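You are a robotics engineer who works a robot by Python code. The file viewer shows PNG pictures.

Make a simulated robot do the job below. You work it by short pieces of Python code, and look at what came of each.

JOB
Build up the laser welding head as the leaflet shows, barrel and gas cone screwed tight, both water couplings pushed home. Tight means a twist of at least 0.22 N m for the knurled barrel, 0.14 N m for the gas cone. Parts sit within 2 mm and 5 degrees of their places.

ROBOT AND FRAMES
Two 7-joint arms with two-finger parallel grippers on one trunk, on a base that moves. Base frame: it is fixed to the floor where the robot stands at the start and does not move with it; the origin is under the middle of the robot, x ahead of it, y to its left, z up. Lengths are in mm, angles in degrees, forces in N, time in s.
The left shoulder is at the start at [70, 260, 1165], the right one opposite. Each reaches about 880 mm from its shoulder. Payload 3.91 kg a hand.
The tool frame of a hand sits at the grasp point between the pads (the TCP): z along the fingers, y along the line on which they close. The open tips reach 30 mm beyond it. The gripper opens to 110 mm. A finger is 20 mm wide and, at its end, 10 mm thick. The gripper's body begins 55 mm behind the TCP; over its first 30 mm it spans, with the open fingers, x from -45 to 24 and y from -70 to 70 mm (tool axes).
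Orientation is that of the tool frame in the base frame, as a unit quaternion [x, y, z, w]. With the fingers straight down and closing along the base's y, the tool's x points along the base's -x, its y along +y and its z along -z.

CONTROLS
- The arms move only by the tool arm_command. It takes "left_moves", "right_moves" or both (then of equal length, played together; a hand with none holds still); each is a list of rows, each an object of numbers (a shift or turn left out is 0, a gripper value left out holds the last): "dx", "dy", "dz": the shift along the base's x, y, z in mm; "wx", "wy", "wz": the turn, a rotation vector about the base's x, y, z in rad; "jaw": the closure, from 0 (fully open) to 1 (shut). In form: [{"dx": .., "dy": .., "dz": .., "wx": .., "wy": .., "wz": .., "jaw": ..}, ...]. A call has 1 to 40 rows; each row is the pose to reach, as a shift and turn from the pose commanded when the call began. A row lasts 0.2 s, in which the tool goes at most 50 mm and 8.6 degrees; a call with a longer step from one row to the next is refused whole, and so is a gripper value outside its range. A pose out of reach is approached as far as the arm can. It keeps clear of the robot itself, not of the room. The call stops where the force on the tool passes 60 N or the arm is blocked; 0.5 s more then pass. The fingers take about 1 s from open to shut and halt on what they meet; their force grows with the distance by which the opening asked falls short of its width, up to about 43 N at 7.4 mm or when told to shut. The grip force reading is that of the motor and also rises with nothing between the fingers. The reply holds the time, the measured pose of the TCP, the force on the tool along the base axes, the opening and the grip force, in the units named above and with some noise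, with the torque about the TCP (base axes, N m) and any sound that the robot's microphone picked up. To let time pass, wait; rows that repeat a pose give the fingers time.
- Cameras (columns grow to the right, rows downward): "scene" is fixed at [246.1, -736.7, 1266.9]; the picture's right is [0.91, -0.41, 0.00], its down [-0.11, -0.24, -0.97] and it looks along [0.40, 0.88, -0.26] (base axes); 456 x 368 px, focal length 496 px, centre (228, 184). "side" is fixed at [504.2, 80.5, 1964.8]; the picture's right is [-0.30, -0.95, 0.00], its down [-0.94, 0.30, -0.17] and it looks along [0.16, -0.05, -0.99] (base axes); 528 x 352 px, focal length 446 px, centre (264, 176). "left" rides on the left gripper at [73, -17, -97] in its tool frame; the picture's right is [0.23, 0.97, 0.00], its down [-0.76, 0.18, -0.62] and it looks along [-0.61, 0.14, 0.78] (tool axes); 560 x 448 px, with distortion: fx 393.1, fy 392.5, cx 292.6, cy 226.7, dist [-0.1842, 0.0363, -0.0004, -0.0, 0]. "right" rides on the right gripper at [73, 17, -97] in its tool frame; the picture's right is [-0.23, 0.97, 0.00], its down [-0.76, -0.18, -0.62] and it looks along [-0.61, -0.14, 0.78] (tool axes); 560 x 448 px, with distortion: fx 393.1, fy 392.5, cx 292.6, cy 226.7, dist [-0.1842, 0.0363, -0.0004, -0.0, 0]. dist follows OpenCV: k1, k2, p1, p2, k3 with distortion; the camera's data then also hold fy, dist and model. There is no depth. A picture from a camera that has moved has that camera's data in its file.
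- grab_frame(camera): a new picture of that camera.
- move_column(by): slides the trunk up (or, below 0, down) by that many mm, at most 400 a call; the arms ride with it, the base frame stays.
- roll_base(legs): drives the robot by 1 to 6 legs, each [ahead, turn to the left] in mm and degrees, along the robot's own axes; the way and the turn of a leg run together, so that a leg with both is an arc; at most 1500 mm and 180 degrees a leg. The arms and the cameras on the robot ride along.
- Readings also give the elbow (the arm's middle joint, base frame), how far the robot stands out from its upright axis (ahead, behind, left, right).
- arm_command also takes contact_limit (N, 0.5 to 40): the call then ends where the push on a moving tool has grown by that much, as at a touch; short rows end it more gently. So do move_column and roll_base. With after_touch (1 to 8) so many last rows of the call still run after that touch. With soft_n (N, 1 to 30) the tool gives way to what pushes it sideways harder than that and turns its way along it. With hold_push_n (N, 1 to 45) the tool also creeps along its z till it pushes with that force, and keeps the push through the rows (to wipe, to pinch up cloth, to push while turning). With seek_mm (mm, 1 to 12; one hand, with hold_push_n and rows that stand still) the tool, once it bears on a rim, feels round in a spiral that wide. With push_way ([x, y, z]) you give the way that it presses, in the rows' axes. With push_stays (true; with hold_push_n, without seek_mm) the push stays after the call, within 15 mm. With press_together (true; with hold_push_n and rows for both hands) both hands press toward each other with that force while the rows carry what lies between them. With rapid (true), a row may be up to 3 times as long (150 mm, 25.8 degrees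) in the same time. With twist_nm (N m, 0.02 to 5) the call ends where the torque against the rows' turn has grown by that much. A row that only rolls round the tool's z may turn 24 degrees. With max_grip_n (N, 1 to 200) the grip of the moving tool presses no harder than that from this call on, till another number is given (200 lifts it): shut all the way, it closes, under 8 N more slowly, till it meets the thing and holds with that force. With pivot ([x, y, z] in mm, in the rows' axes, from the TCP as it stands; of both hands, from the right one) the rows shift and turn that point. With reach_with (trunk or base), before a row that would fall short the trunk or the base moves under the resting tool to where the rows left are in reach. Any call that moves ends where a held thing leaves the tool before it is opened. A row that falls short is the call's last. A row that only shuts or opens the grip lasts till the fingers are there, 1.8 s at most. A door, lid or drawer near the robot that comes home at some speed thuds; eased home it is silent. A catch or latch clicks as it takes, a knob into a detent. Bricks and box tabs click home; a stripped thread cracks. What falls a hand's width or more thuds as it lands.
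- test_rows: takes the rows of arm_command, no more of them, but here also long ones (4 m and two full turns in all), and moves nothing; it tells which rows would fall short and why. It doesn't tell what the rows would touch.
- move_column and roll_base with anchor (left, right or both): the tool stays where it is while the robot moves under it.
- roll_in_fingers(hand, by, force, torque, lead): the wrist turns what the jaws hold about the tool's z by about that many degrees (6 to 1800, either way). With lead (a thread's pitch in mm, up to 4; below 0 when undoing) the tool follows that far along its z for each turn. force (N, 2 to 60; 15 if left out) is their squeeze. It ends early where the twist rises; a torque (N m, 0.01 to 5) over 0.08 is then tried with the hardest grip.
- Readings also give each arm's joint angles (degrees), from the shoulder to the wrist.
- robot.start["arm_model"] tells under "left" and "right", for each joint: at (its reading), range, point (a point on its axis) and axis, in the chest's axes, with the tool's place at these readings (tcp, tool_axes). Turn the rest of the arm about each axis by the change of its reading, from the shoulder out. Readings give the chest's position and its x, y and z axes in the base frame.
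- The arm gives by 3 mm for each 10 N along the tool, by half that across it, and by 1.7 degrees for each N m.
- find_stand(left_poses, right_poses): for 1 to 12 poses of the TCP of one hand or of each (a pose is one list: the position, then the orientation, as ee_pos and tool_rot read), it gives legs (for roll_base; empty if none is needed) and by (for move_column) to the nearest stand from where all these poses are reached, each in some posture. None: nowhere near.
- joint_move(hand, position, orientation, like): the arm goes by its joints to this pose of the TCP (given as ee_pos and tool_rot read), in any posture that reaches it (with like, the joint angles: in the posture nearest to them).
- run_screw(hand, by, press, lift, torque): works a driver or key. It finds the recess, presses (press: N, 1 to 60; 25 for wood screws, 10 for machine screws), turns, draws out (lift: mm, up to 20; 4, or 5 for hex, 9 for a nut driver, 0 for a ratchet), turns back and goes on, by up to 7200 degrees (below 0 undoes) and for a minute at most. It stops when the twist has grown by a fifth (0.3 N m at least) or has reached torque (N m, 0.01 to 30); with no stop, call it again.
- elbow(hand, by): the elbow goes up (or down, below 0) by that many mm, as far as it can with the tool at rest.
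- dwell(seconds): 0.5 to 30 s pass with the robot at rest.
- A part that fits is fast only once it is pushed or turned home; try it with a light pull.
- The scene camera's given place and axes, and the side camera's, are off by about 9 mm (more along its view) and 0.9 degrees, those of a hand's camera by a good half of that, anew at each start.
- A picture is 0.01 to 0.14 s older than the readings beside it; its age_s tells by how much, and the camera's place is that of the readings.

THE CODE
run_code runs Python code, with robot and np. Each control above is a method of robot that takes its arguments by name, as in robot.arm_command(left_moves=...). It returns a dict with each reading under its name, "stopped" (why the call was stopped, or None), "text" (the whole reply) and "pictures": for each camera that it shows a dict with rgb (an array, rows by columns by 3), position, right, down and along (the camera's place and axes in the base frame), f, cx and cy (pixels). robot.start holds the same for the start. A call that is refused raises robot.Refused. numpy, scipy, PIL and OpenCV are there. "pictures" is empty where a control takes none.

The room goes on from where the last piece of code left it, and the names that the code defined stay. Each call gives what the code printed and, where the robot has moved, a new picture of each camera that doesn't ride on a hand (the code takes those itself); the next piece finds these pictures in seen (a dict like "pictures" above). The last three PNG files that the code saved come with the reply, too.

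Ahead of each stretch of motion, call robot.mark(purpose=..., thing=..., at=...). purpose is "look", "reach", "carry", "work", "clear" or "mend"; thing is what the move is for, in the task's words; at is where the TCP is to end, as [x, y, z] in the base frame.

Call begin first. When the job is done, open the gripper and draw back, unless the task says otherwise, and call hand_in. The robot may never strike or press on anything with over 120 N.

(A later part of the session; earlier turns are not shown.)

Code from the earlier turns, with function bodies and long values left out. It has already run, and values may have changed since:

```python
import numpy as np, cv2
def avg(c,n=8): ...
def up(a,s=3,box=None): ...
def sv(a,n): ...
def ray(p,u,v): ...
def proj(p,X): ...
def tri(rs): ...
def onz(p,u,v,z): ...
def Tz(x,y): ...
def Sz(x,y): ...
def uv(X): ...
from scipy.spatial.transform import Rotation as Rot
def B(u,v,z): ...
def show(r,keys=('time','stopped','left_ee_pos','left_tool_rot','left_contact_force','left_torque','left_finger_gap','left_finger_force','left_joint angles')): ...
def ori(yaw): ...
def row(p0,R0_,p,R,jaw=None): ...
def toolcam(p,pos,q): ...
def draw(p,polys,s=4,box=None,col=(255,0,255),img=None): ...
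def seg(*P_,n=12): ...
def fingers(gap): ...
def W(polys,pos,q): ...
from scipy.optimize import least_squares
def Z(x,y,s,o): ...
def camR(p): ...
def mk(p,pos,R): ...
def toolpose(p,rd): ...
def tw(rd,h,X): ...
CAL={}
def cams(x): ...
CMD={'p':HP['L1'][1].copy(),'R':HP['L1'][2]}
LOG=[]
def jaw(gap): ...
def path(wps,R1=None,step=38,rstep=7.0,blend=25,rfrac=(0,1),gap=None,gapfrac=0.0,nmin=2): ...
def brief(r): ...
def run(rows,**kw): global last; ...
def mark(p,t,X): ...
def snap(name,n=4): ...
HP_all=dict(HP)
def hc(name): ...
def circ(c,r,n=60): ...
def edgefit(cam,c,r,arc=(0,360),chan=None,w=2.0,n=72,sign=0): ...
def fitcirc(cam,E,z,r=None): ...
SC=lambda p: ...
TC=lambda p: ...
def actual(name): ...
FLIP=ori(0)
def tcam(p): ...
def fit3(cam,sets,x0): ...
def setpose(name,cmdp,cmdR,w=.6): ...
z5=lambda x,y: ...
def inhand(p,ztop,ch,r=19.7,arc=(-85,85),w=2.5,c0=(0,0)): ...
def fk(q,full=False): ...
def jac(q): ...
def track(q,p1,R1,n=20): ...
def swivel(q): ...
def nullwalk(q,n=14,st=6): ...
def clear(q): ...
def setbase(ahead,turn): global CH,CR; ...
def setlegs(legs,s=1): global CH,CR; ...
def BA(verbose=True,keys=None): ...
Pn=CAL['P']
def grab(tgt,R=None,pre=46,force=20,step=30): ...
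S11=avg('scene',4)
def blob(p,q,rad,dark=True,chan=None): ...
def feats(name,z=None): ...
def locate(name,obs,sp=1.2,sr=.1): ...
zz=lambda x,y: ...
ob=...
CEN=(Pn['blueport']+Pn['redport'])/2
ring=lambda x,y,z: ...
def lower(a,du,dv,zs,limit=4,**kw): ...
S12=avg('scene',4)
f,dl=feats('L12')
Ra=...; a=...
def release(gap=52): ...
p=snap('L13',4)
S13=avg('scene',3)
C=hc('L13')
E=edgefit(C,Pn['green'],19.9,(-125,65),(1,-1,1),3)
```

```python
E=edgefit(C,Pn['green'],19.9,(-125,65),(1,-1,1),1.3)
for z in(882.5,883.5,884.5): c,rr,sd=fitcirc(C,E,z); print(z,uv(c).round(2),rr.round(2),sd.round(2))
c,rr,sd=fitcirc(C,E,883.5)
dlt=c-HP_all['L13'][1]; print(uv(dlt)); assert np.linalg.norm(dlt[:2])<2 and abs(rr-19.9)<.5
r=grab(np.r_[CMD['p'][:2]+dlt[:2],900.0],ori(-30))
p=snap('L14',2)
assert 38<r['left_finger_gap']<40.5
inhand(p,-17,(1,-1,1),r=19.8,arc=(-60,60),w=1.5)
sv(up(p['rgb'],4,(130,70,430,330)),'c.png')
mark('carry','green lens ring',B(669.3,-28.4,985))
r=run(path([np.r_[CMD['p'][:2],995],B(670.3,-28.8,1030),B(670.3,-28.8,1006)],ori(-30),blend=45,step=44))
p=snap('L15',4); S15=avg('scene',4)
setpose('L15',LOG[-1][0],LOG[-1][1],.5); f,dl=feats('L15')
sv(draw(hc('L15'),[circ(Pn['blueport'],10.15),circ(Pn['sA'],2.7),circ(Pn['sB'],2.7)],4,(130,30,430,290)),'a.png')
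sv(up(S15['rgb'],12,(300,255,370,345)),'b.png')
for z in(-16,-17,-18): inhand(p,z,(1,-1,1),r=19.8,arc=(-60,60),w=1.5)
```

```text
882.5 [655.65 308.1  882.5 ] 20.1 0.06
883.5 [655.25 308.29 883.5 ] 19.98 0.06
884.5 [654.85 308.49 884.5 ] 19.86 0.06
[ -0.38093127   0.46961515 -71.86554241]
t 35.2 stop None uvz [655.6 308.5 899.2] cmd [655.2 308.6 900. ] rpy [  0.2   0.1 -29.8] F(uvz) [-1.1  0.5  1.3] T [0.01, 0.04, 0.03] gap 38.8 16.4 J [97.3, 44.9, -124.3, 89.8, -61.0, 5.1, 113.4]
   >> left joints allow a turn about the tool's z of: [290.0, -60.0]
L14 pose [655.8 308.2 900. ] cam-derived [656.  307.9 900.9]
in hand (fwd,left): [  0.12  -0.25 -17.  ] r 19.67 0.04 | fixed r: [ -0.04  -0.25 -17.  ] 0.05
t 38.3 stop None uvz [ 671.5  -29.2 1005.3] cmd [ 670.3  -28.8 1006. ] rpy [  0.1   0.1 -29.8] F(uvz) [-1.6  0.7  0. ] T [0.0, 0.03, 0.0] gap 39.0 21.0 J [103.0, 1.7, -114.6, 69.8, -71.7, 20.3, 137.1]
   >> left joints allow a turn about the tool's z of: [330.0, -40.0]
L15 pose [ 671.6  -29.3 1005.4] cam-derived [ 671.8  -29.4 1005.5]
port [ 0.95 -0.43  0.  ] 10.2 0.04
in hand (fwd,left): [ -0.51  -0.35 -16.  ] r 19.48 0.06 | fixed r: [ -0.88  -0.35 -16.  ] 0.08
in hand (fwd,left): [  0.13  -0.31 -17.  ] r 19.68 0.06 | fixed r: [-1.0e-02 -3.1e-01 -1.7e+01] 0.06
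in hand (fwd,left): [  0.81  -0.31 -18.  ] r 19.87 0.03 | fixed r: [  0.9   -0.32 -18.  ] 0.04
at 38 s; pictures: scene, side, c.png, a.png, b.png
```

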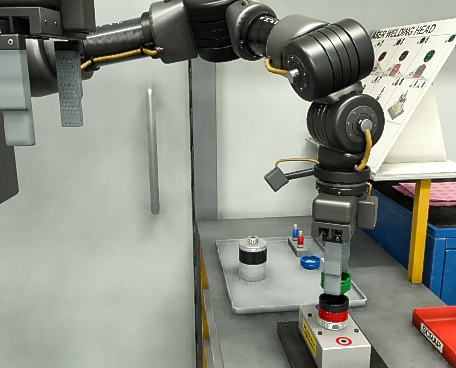

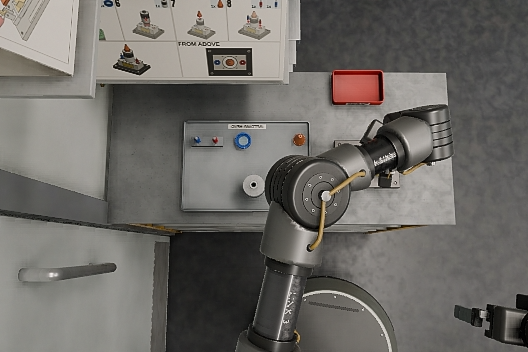

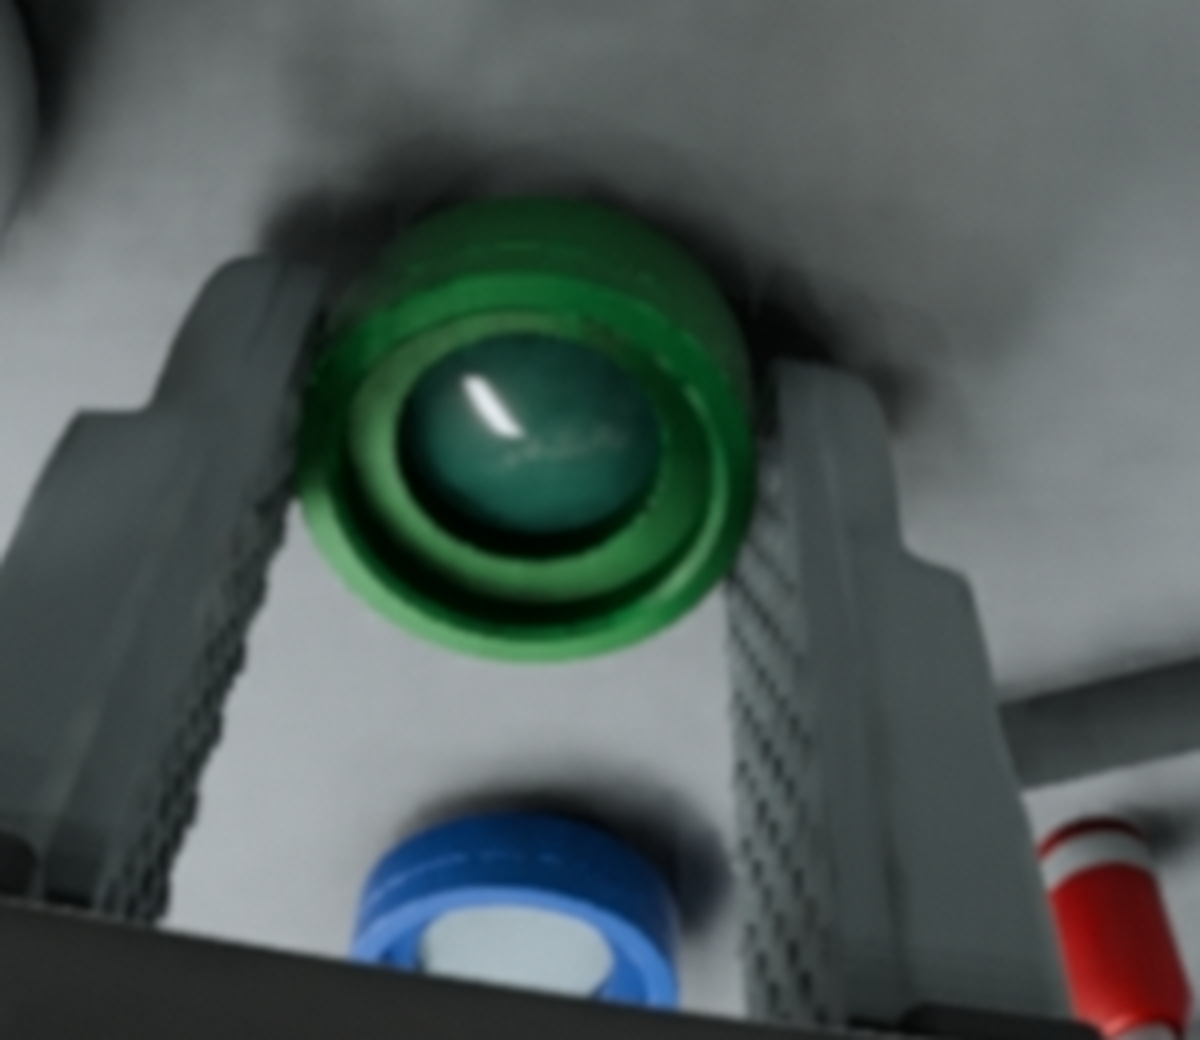

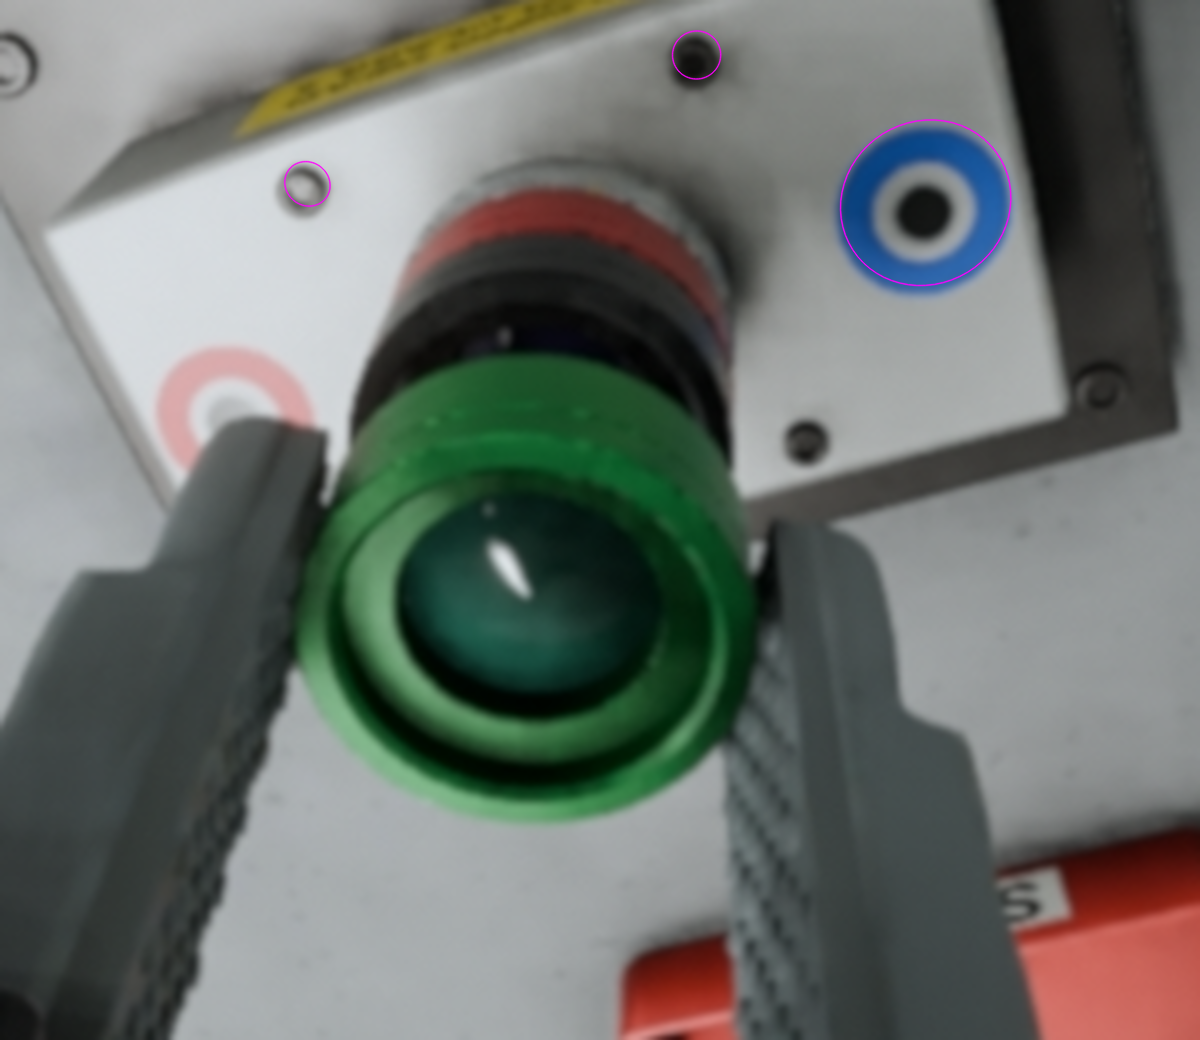

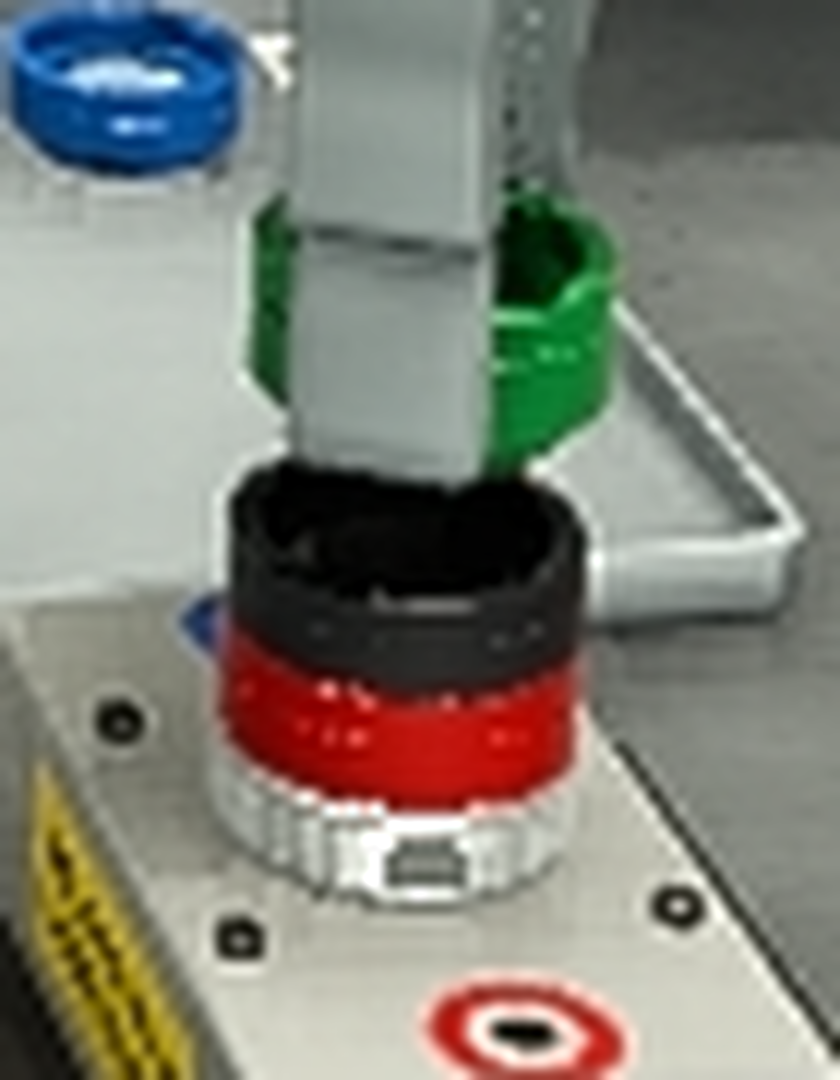

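```python
a,Ra=locate('L15',[('blueport',f['blueport'],.2),('sA',zz(694,61),.4),('sB',zz(302,189),.4),('sD',zz(805,442),.5),('ps2',zz(1102,388),.7),('ps1',zz(8,66),.8),('bc4',zz(1071,412),1),('bodycorner',zz(45,231),1),('redport',zz(234,417),1)])
C=hc('L15'); K=B(669.7,-29.2,952.5)
ring=lambda x,y,z: a+(Ra*FLIP.inv()).apply(B(x,y,z))
print(uv(ring(.4,-.3,-17.3)))
cs=[circ(K,20),circ(K-[0,0,10.5],20),circ(ring(.4,-.3,-17.3),20),circ(ring(.4,-.3,-33.3),20)]
g=(255*(p['rgb']/255.)**.6).astype(np.uint8)
sv(draw(dict(C,rgb=g),cs,7,(190,60,350,245)),'a.png')
sv(np.hstack([draw(SC(S15),cs,14,(310,262,360,340)),up(S15['rgb'],14,(310,262,360,340))]),'b.png')
```

```text
L15 located [ 670.62  -28.51 1004.51] rot [-0.03  0.02  0.07] res [[0.0, -0.2], [-0.1, 0.1], [0.2, 0.3], [0.3, 0.5], [-0.4, 0.2], [-0.4, -0.0], [-1.0, -0.4], [0.4, -0.8], [0.3, 0.9]]
[670.80600921 -28.96162679 987.20483479]
at 38 s; pictures: a.png, b.png
```

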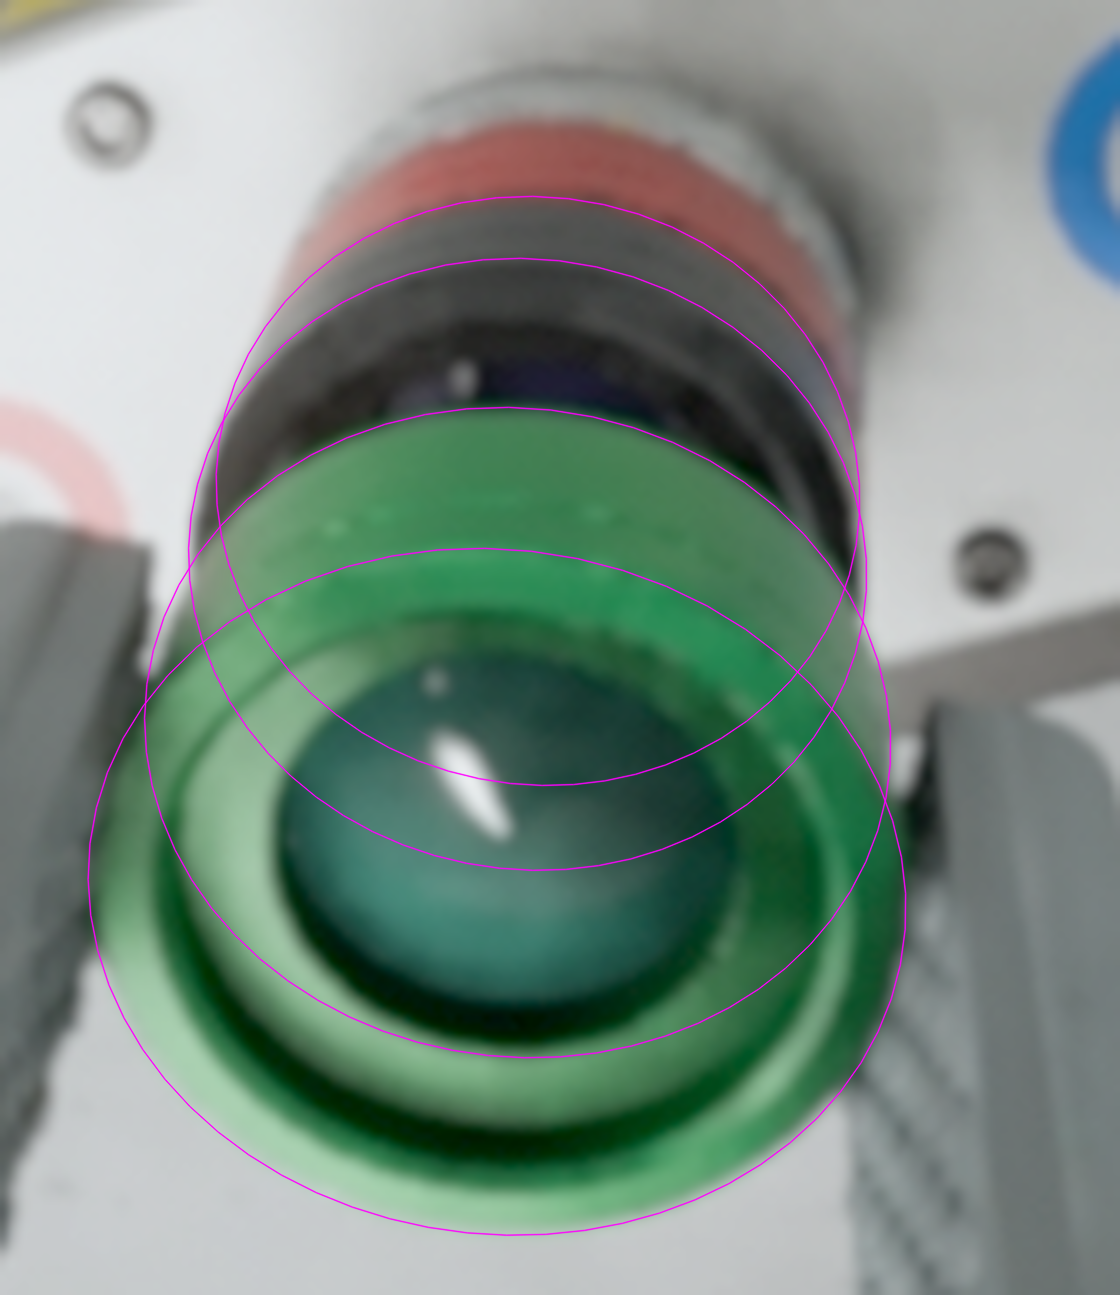

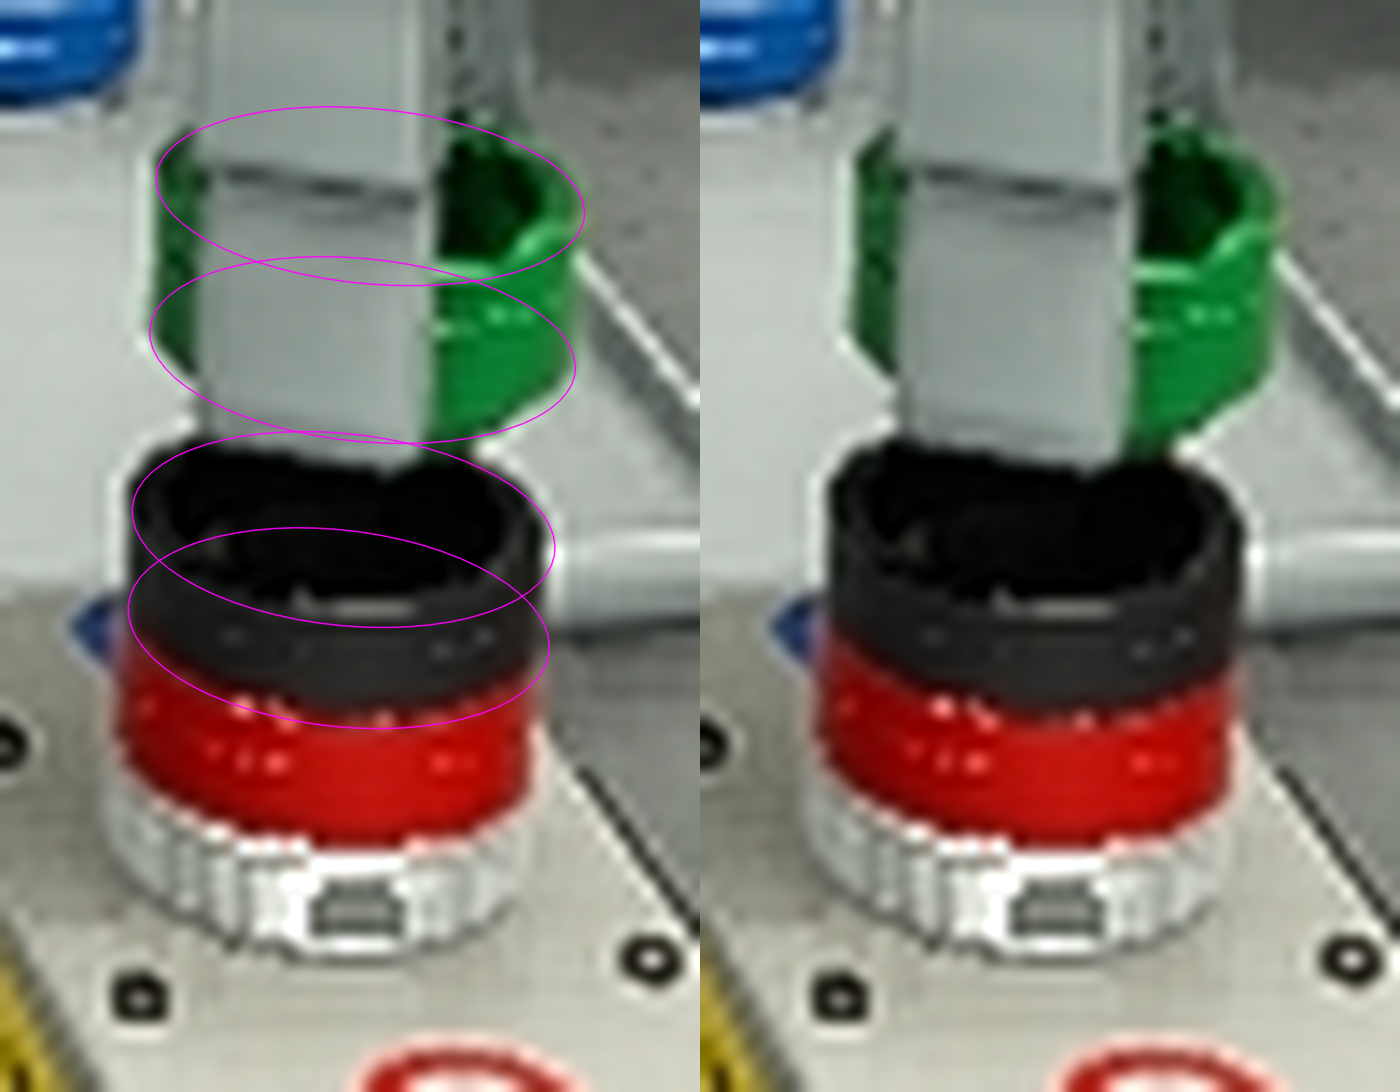

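```python
r=lower(a,-1.5,0.4,(-4,-8,-11,-13,-15,-17,-18.5,-20,-21.5,-23))
p=snap('L16',3); S16=avg('scene',4)
setpose('L16',LOG[-1][0],LOG[-1][1],.5); f,dl=feats('L16')
sv(up(p['rgb'],4,(130,30,430,290)),'a.png'); sv(up(S16['rgb'],12,(300,255,370,345)),'b.png')
```

```text
t 40.9 stop stopped in row 10 (left hand): the force on the tool changed by as much as was asked; the commanded pose now lies on the row's line, as far along as the tool got uvz [669.8 -28.1 987.1] cmd [669.8 -28.1 987.1] rpy [  0.2   0.1 -29.8] F(uvz) [-0.8  0.1  0.6] T [0.0, -0.01, -0.02] gap 39.0 21.4 J [101.0, 1.9, -114.7, 69.9, -70.8, 18.5, 137.3]
   >> left joints allow a turn about the tool's z of: [330.0, -40.0]
   >> stopped in row 10 (left hand): the force on the tool changed by as much as was asked; the commanded pose now lies on the row's line, as far along as the tool got
L16 pose [669.7 -28.7 987.5] cam-derived [669.5 -29.2 987.8]
port [ 0.68 -0.03  0.  ] 10.18 0.04
at 41 s; pictures: scene, side, a.png, b.png
```

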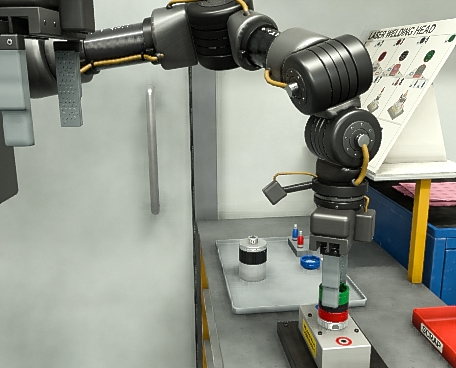

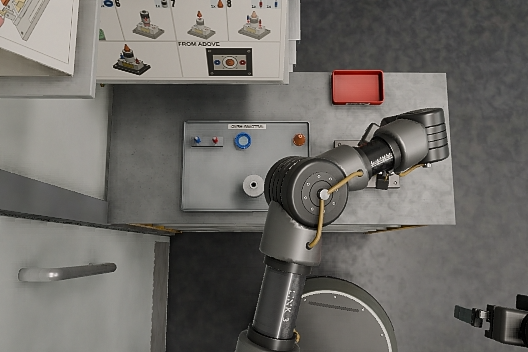

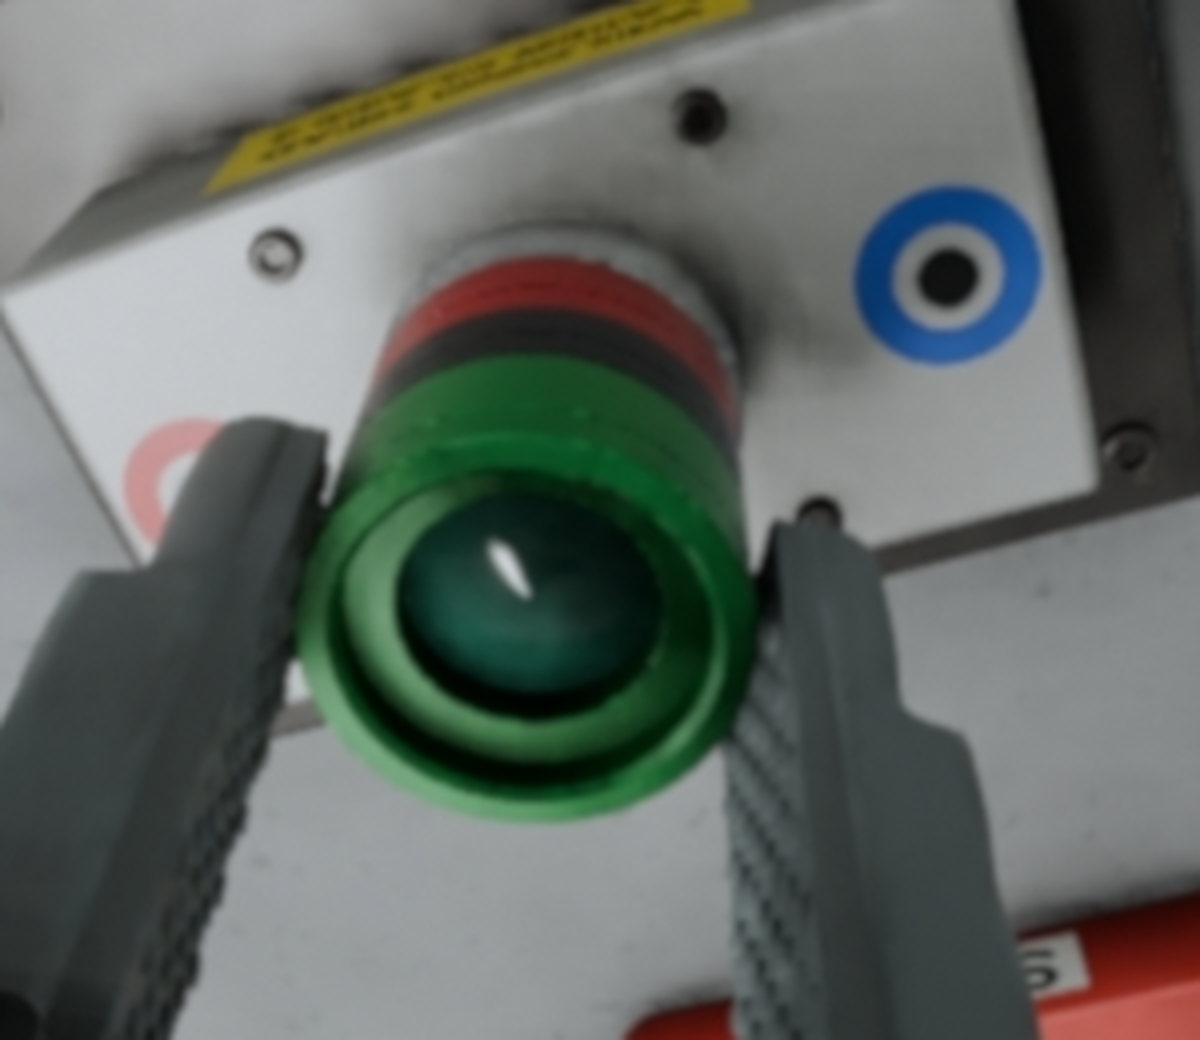

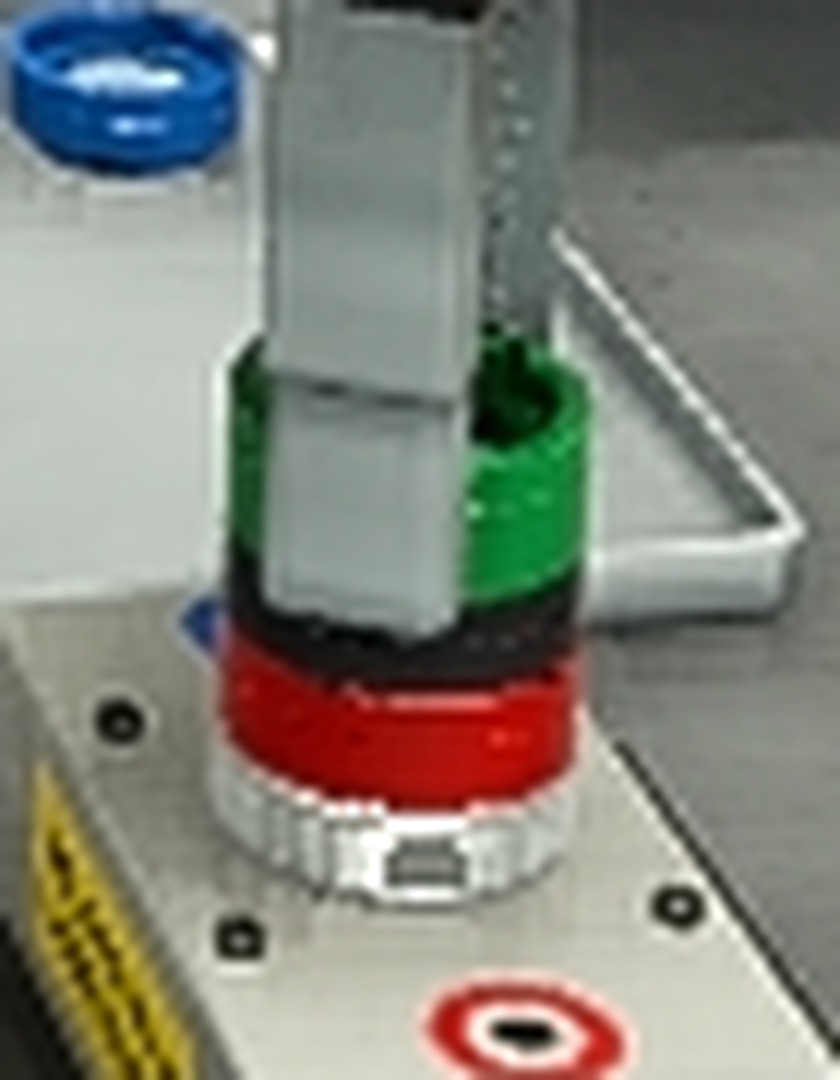

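```python
a,Ra=locate('L16',[('blueport',f['blueport'],.2),('sA',zz(701,117),.4),('sB',zz(275,254),.4),('ps2',zz(1130,449),.7),('bc4',zz(1101,489),1),('bodycorner',zz(0,298),1.5)])
assert a[2]<988.5
CMD['p']=a.copy()
mark('clear','green lens ring',a+[0,0,35])
r=run(release())
mark('reach','blue window ring',np.r_[Pn['blue'][:2],900])
r=run(path([a+[0,0,45],B(715,240,1000),np.r_[Pn['blue'][:2],950]],ori(-30),blend=40,step=44))
p=snap('L17',4); S17=avg('scene',3)
setpose('L17',LOG[-1][0],LOG[-1][1],.5); C=hc('L17')
E=edgefit(C,Pn['blue'],19.9,(-125,65),(1,0,-1),2)
for z in(878.5,879.5,880.5): c,rr,sd=fitcirc(C,E,z); print(z,uv(c).round(2),rr.round(2),sd.round(2))
print(uv(HP_all['L17'][1]))
sv(draw(C,[circ(Pn['blue'],20),[Pn['cblue']],[Pn['ccred']],[Pn['conetip']]],2),'a.png'); sv(up(S17['rgb'],5,(230,80,430,345)),'b.png')
```

```text
L16 located [668.96 -28.36 986.71] rot [-0.01  0.    0.03] res [[0.1, -0.0], [-0.4, -0.1], [0.1, 0.2], [-0.3, 0.3], [-0.6, -0.8], [0.3, -1.0]]
t 41.6 stop None uvz [669.9 -28.1 986.9] cmd [669.  -28.4 986.7] rpy [  0.2   0.1 -29.8] F(uvz) [0.9 0.1 0.8] T [0.01, -0.02, -0.01] gap 51.8 0.0 J [101.0, 1.9, -114.7, 69.9, -70.8, 18.5, 137.3]
   >> left joints allow a turn about the tool's z of: [330.0, -40.0]
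t 44.4 stop None uvz [726.4 280.8 949.6] cmd [726.  280.5 950. ] rpy [  0.2   0.1 -29.8] F(uvz) [ 0.1 -0.3  0.7] T [0.0, 0.0, 0.0] gap 51.8 0.0 J [102.7, 34.0, -128.0, 73.6, -63.0, 18.3, 109.1]
   >> left joints allow a turn about the tool's z of: [290.0, -70.0]
L17 pose [726.1 280.5 949.1] cam-derived [725.7 280.2 948.6]
878.5 [726.75 279.76 878.5 ] 19.97 0.04
879.5 [726.34 279.96 879.5 ] 19.85 0.04
880.5 [725.93 280.16 880.5 ] 19.73 0.04
[726.04796724 280.51882005 949.54787094]
at 44 s; pictures: scene, side, a.png, b.png
```

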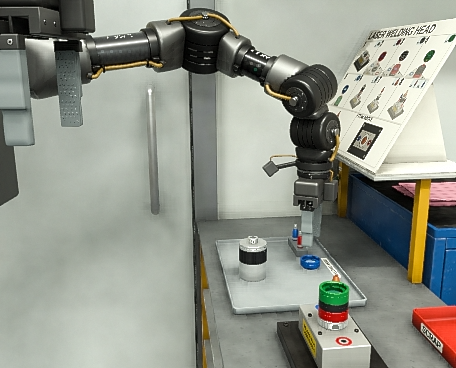

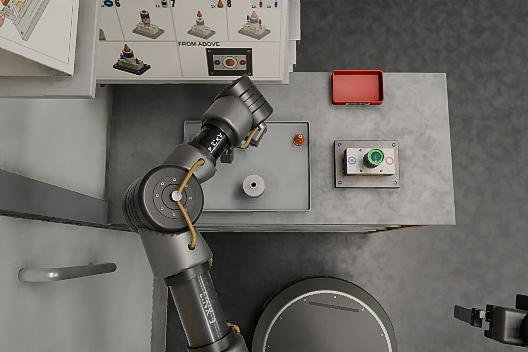

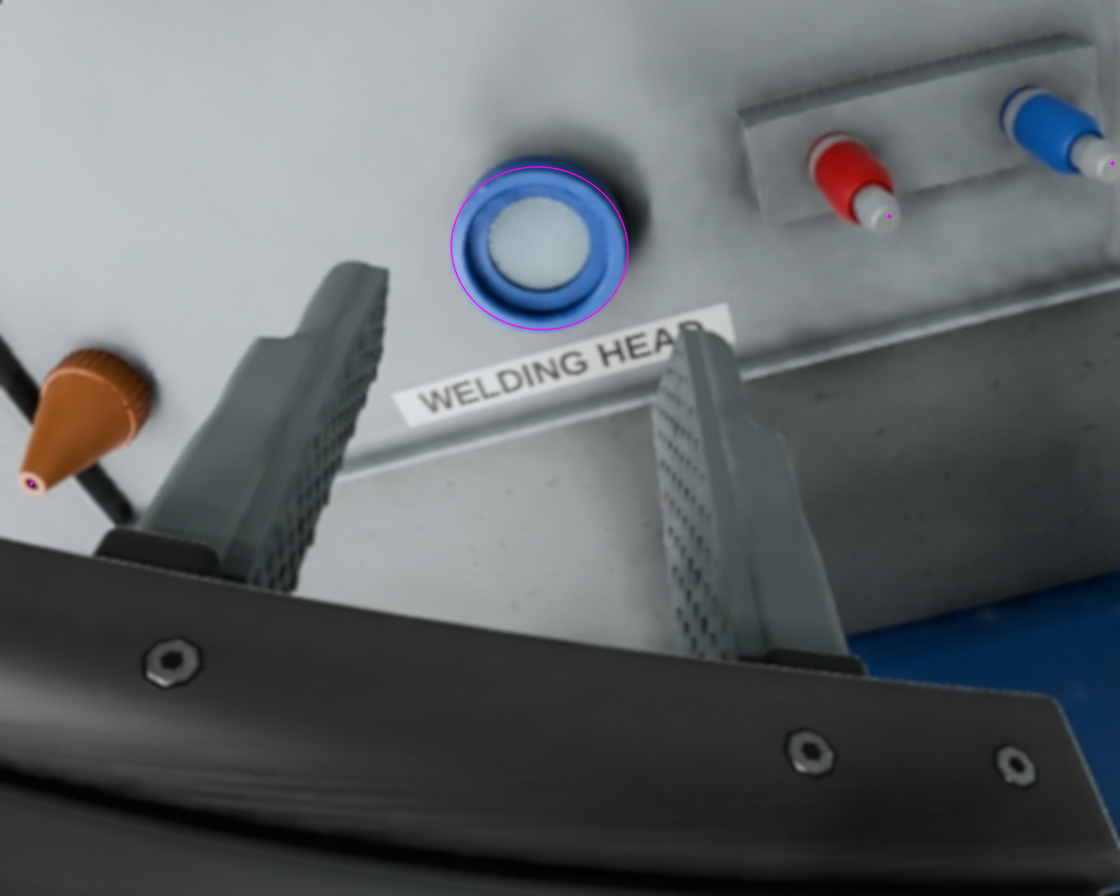

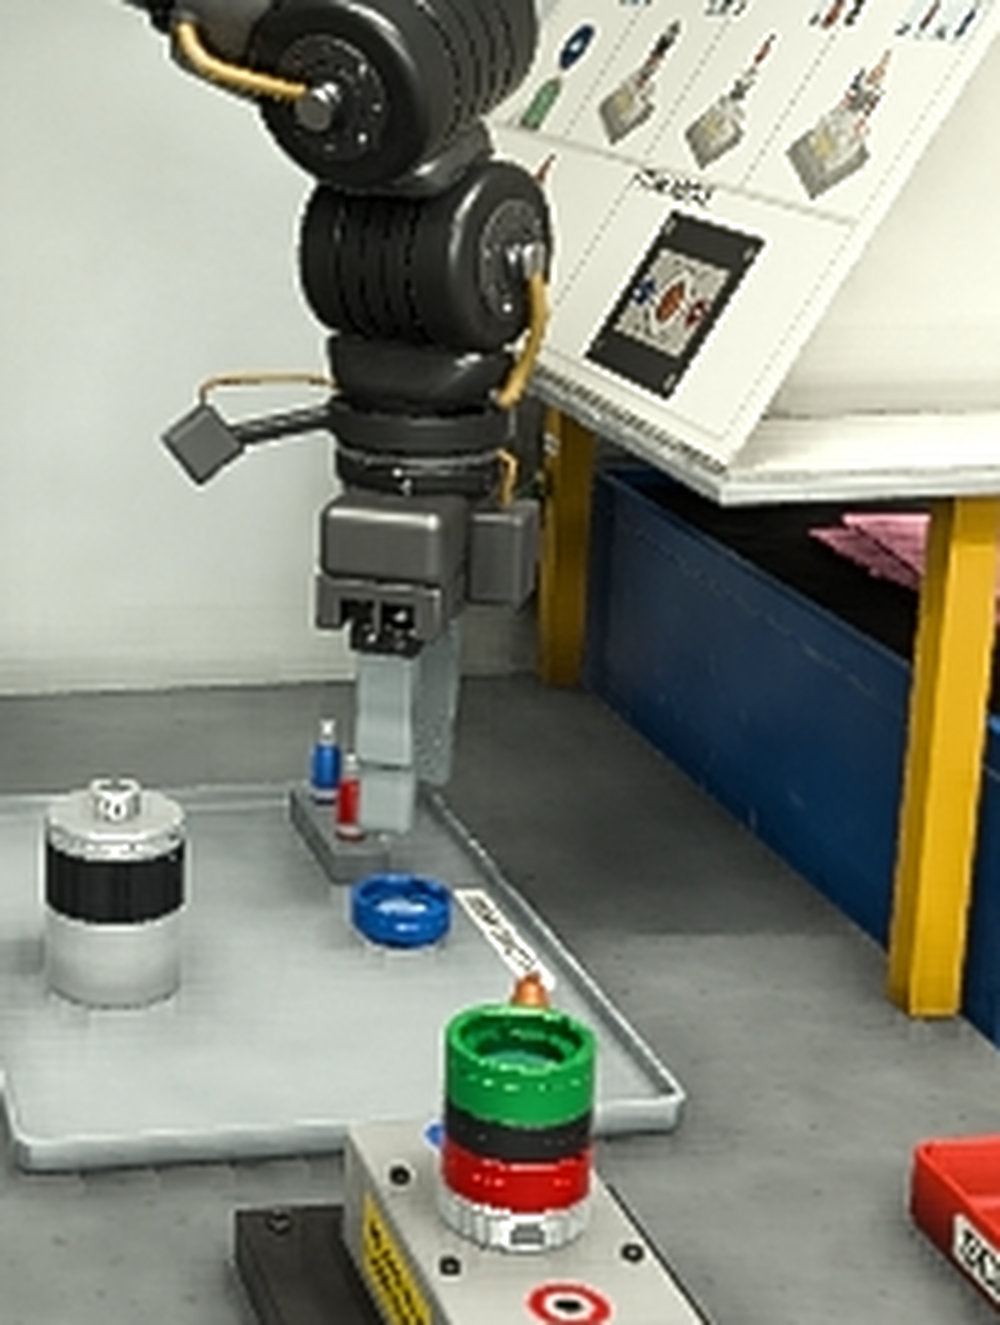

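```python
c,rr,sd=fitcirc(C,E,879.3)
dlt=c-HP_all['L17'][1]; print(uv(dlt))
r=grab(np.r_[CMD['p'][:2]+dlt[:2],900.0],ori(-30))
assert 38<r['left_finger_gap']<40.5 and not r['stopped']
p=snap('L18',2)
inhand(p,-21,(1,0,-1),r=19.8,arc=(-60,60),w=1.5)
sv(up(p['rgb'],4,(130,70,430,330)),'c.png')
mark('carry','blue window ring',B(669.1,-28.4,1003))
r=run(path([np.r_[CMD['p'][:2],960],B(700,160,1035),B(669.3,-28.4,1042),B(669.3,-28.4,1022)],ori(-30),blend=45,step=44))
p=snap('L19',4); S19=avg('scene',4)
setpose('L19',LOG[-1][0],LOG[-1][1],.5); f,dl=feats('L19')
sv(draw(hc('L19'),[circ(Pn['blueport'],10.15),circ(Pn['sA'],2.7),circ(Pn['sB'],2.7)],4,(130,10,430,290)),'a.png')
sv(up(S19['rgb'],12,(300,245,370,345)),'b.png')
for z in(-20,-21,-22): inhand(p,z,(1,0,-1),r=19.8,arc=(-60,60),w=1.5)
```

```text
[  0.37338298  -0.59479006 -70.24787094]
t 46.6 stop None uvz [728.2 279.6 899.1] cmd [726.4 279.9 900. ] rpy [  0.1   0.1 -29.8] F(uvz) [-0.4 -0.2  0.3] T [0.01, -0.01, 0.0] gap 39.3 21.2 J [95.2, 33.4, -124.5, 68.9, -61.6, 14.9, 106.7]
   >> left joints allow a turn about the tool's z of: [290.0, -80.0]
L18 pose [728.1 279.8 900.2] cam-derived [728.  280.  901.2]
in hand (fwd,left): [ -0.83  -0.25 -21.  ] r 19.63 0.07 | fixed r: [ -1.03  -0.24 -21.  ] 0.07
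t 49.6 stop None uvz [ 669.2  -29.1 1022. ] cmd [ 669.3  -28.4 1022. ] rpy [  0.1   0.1 -29.8] F(uvz) [-0.3  0.2 -0.2] T [-0.01, 0.01, -0.01] gap 39.3 20.8 J [105.4, 1.7, -115.9, 71.1, -70.8, 22.7, 138.3]
   >> left joints allow a turn about the tool's z of: [330.0, -40.0]
L19 pose [ 669.7  -28.3 1022.5] cam-derived [ 670.2  -27.5 1023. ]
port [0.77 0.17 0.  ] 10.2 0.04
in hand (fwd,left): [ -2.17   0.32 -20.  ] r 20.44 0.03 | fixed r: [ -1.69  -0.11 -20.  ] 0.03
in hand (fwd,left): [ -0.7   -0.32 -21.  ] r 19.55 0.03 | fixed r: [ -0.99  -0.31 -21.  ] 0.05
in hand (fwd,left): [ -0.07  -0.28 -22.  ] r 19.72 0.03 | fixed r: [ -0.16  -0.28 -22.  ] 0.03
at 50 s; pictures: scene, side, c.png, a.png, b.png
```

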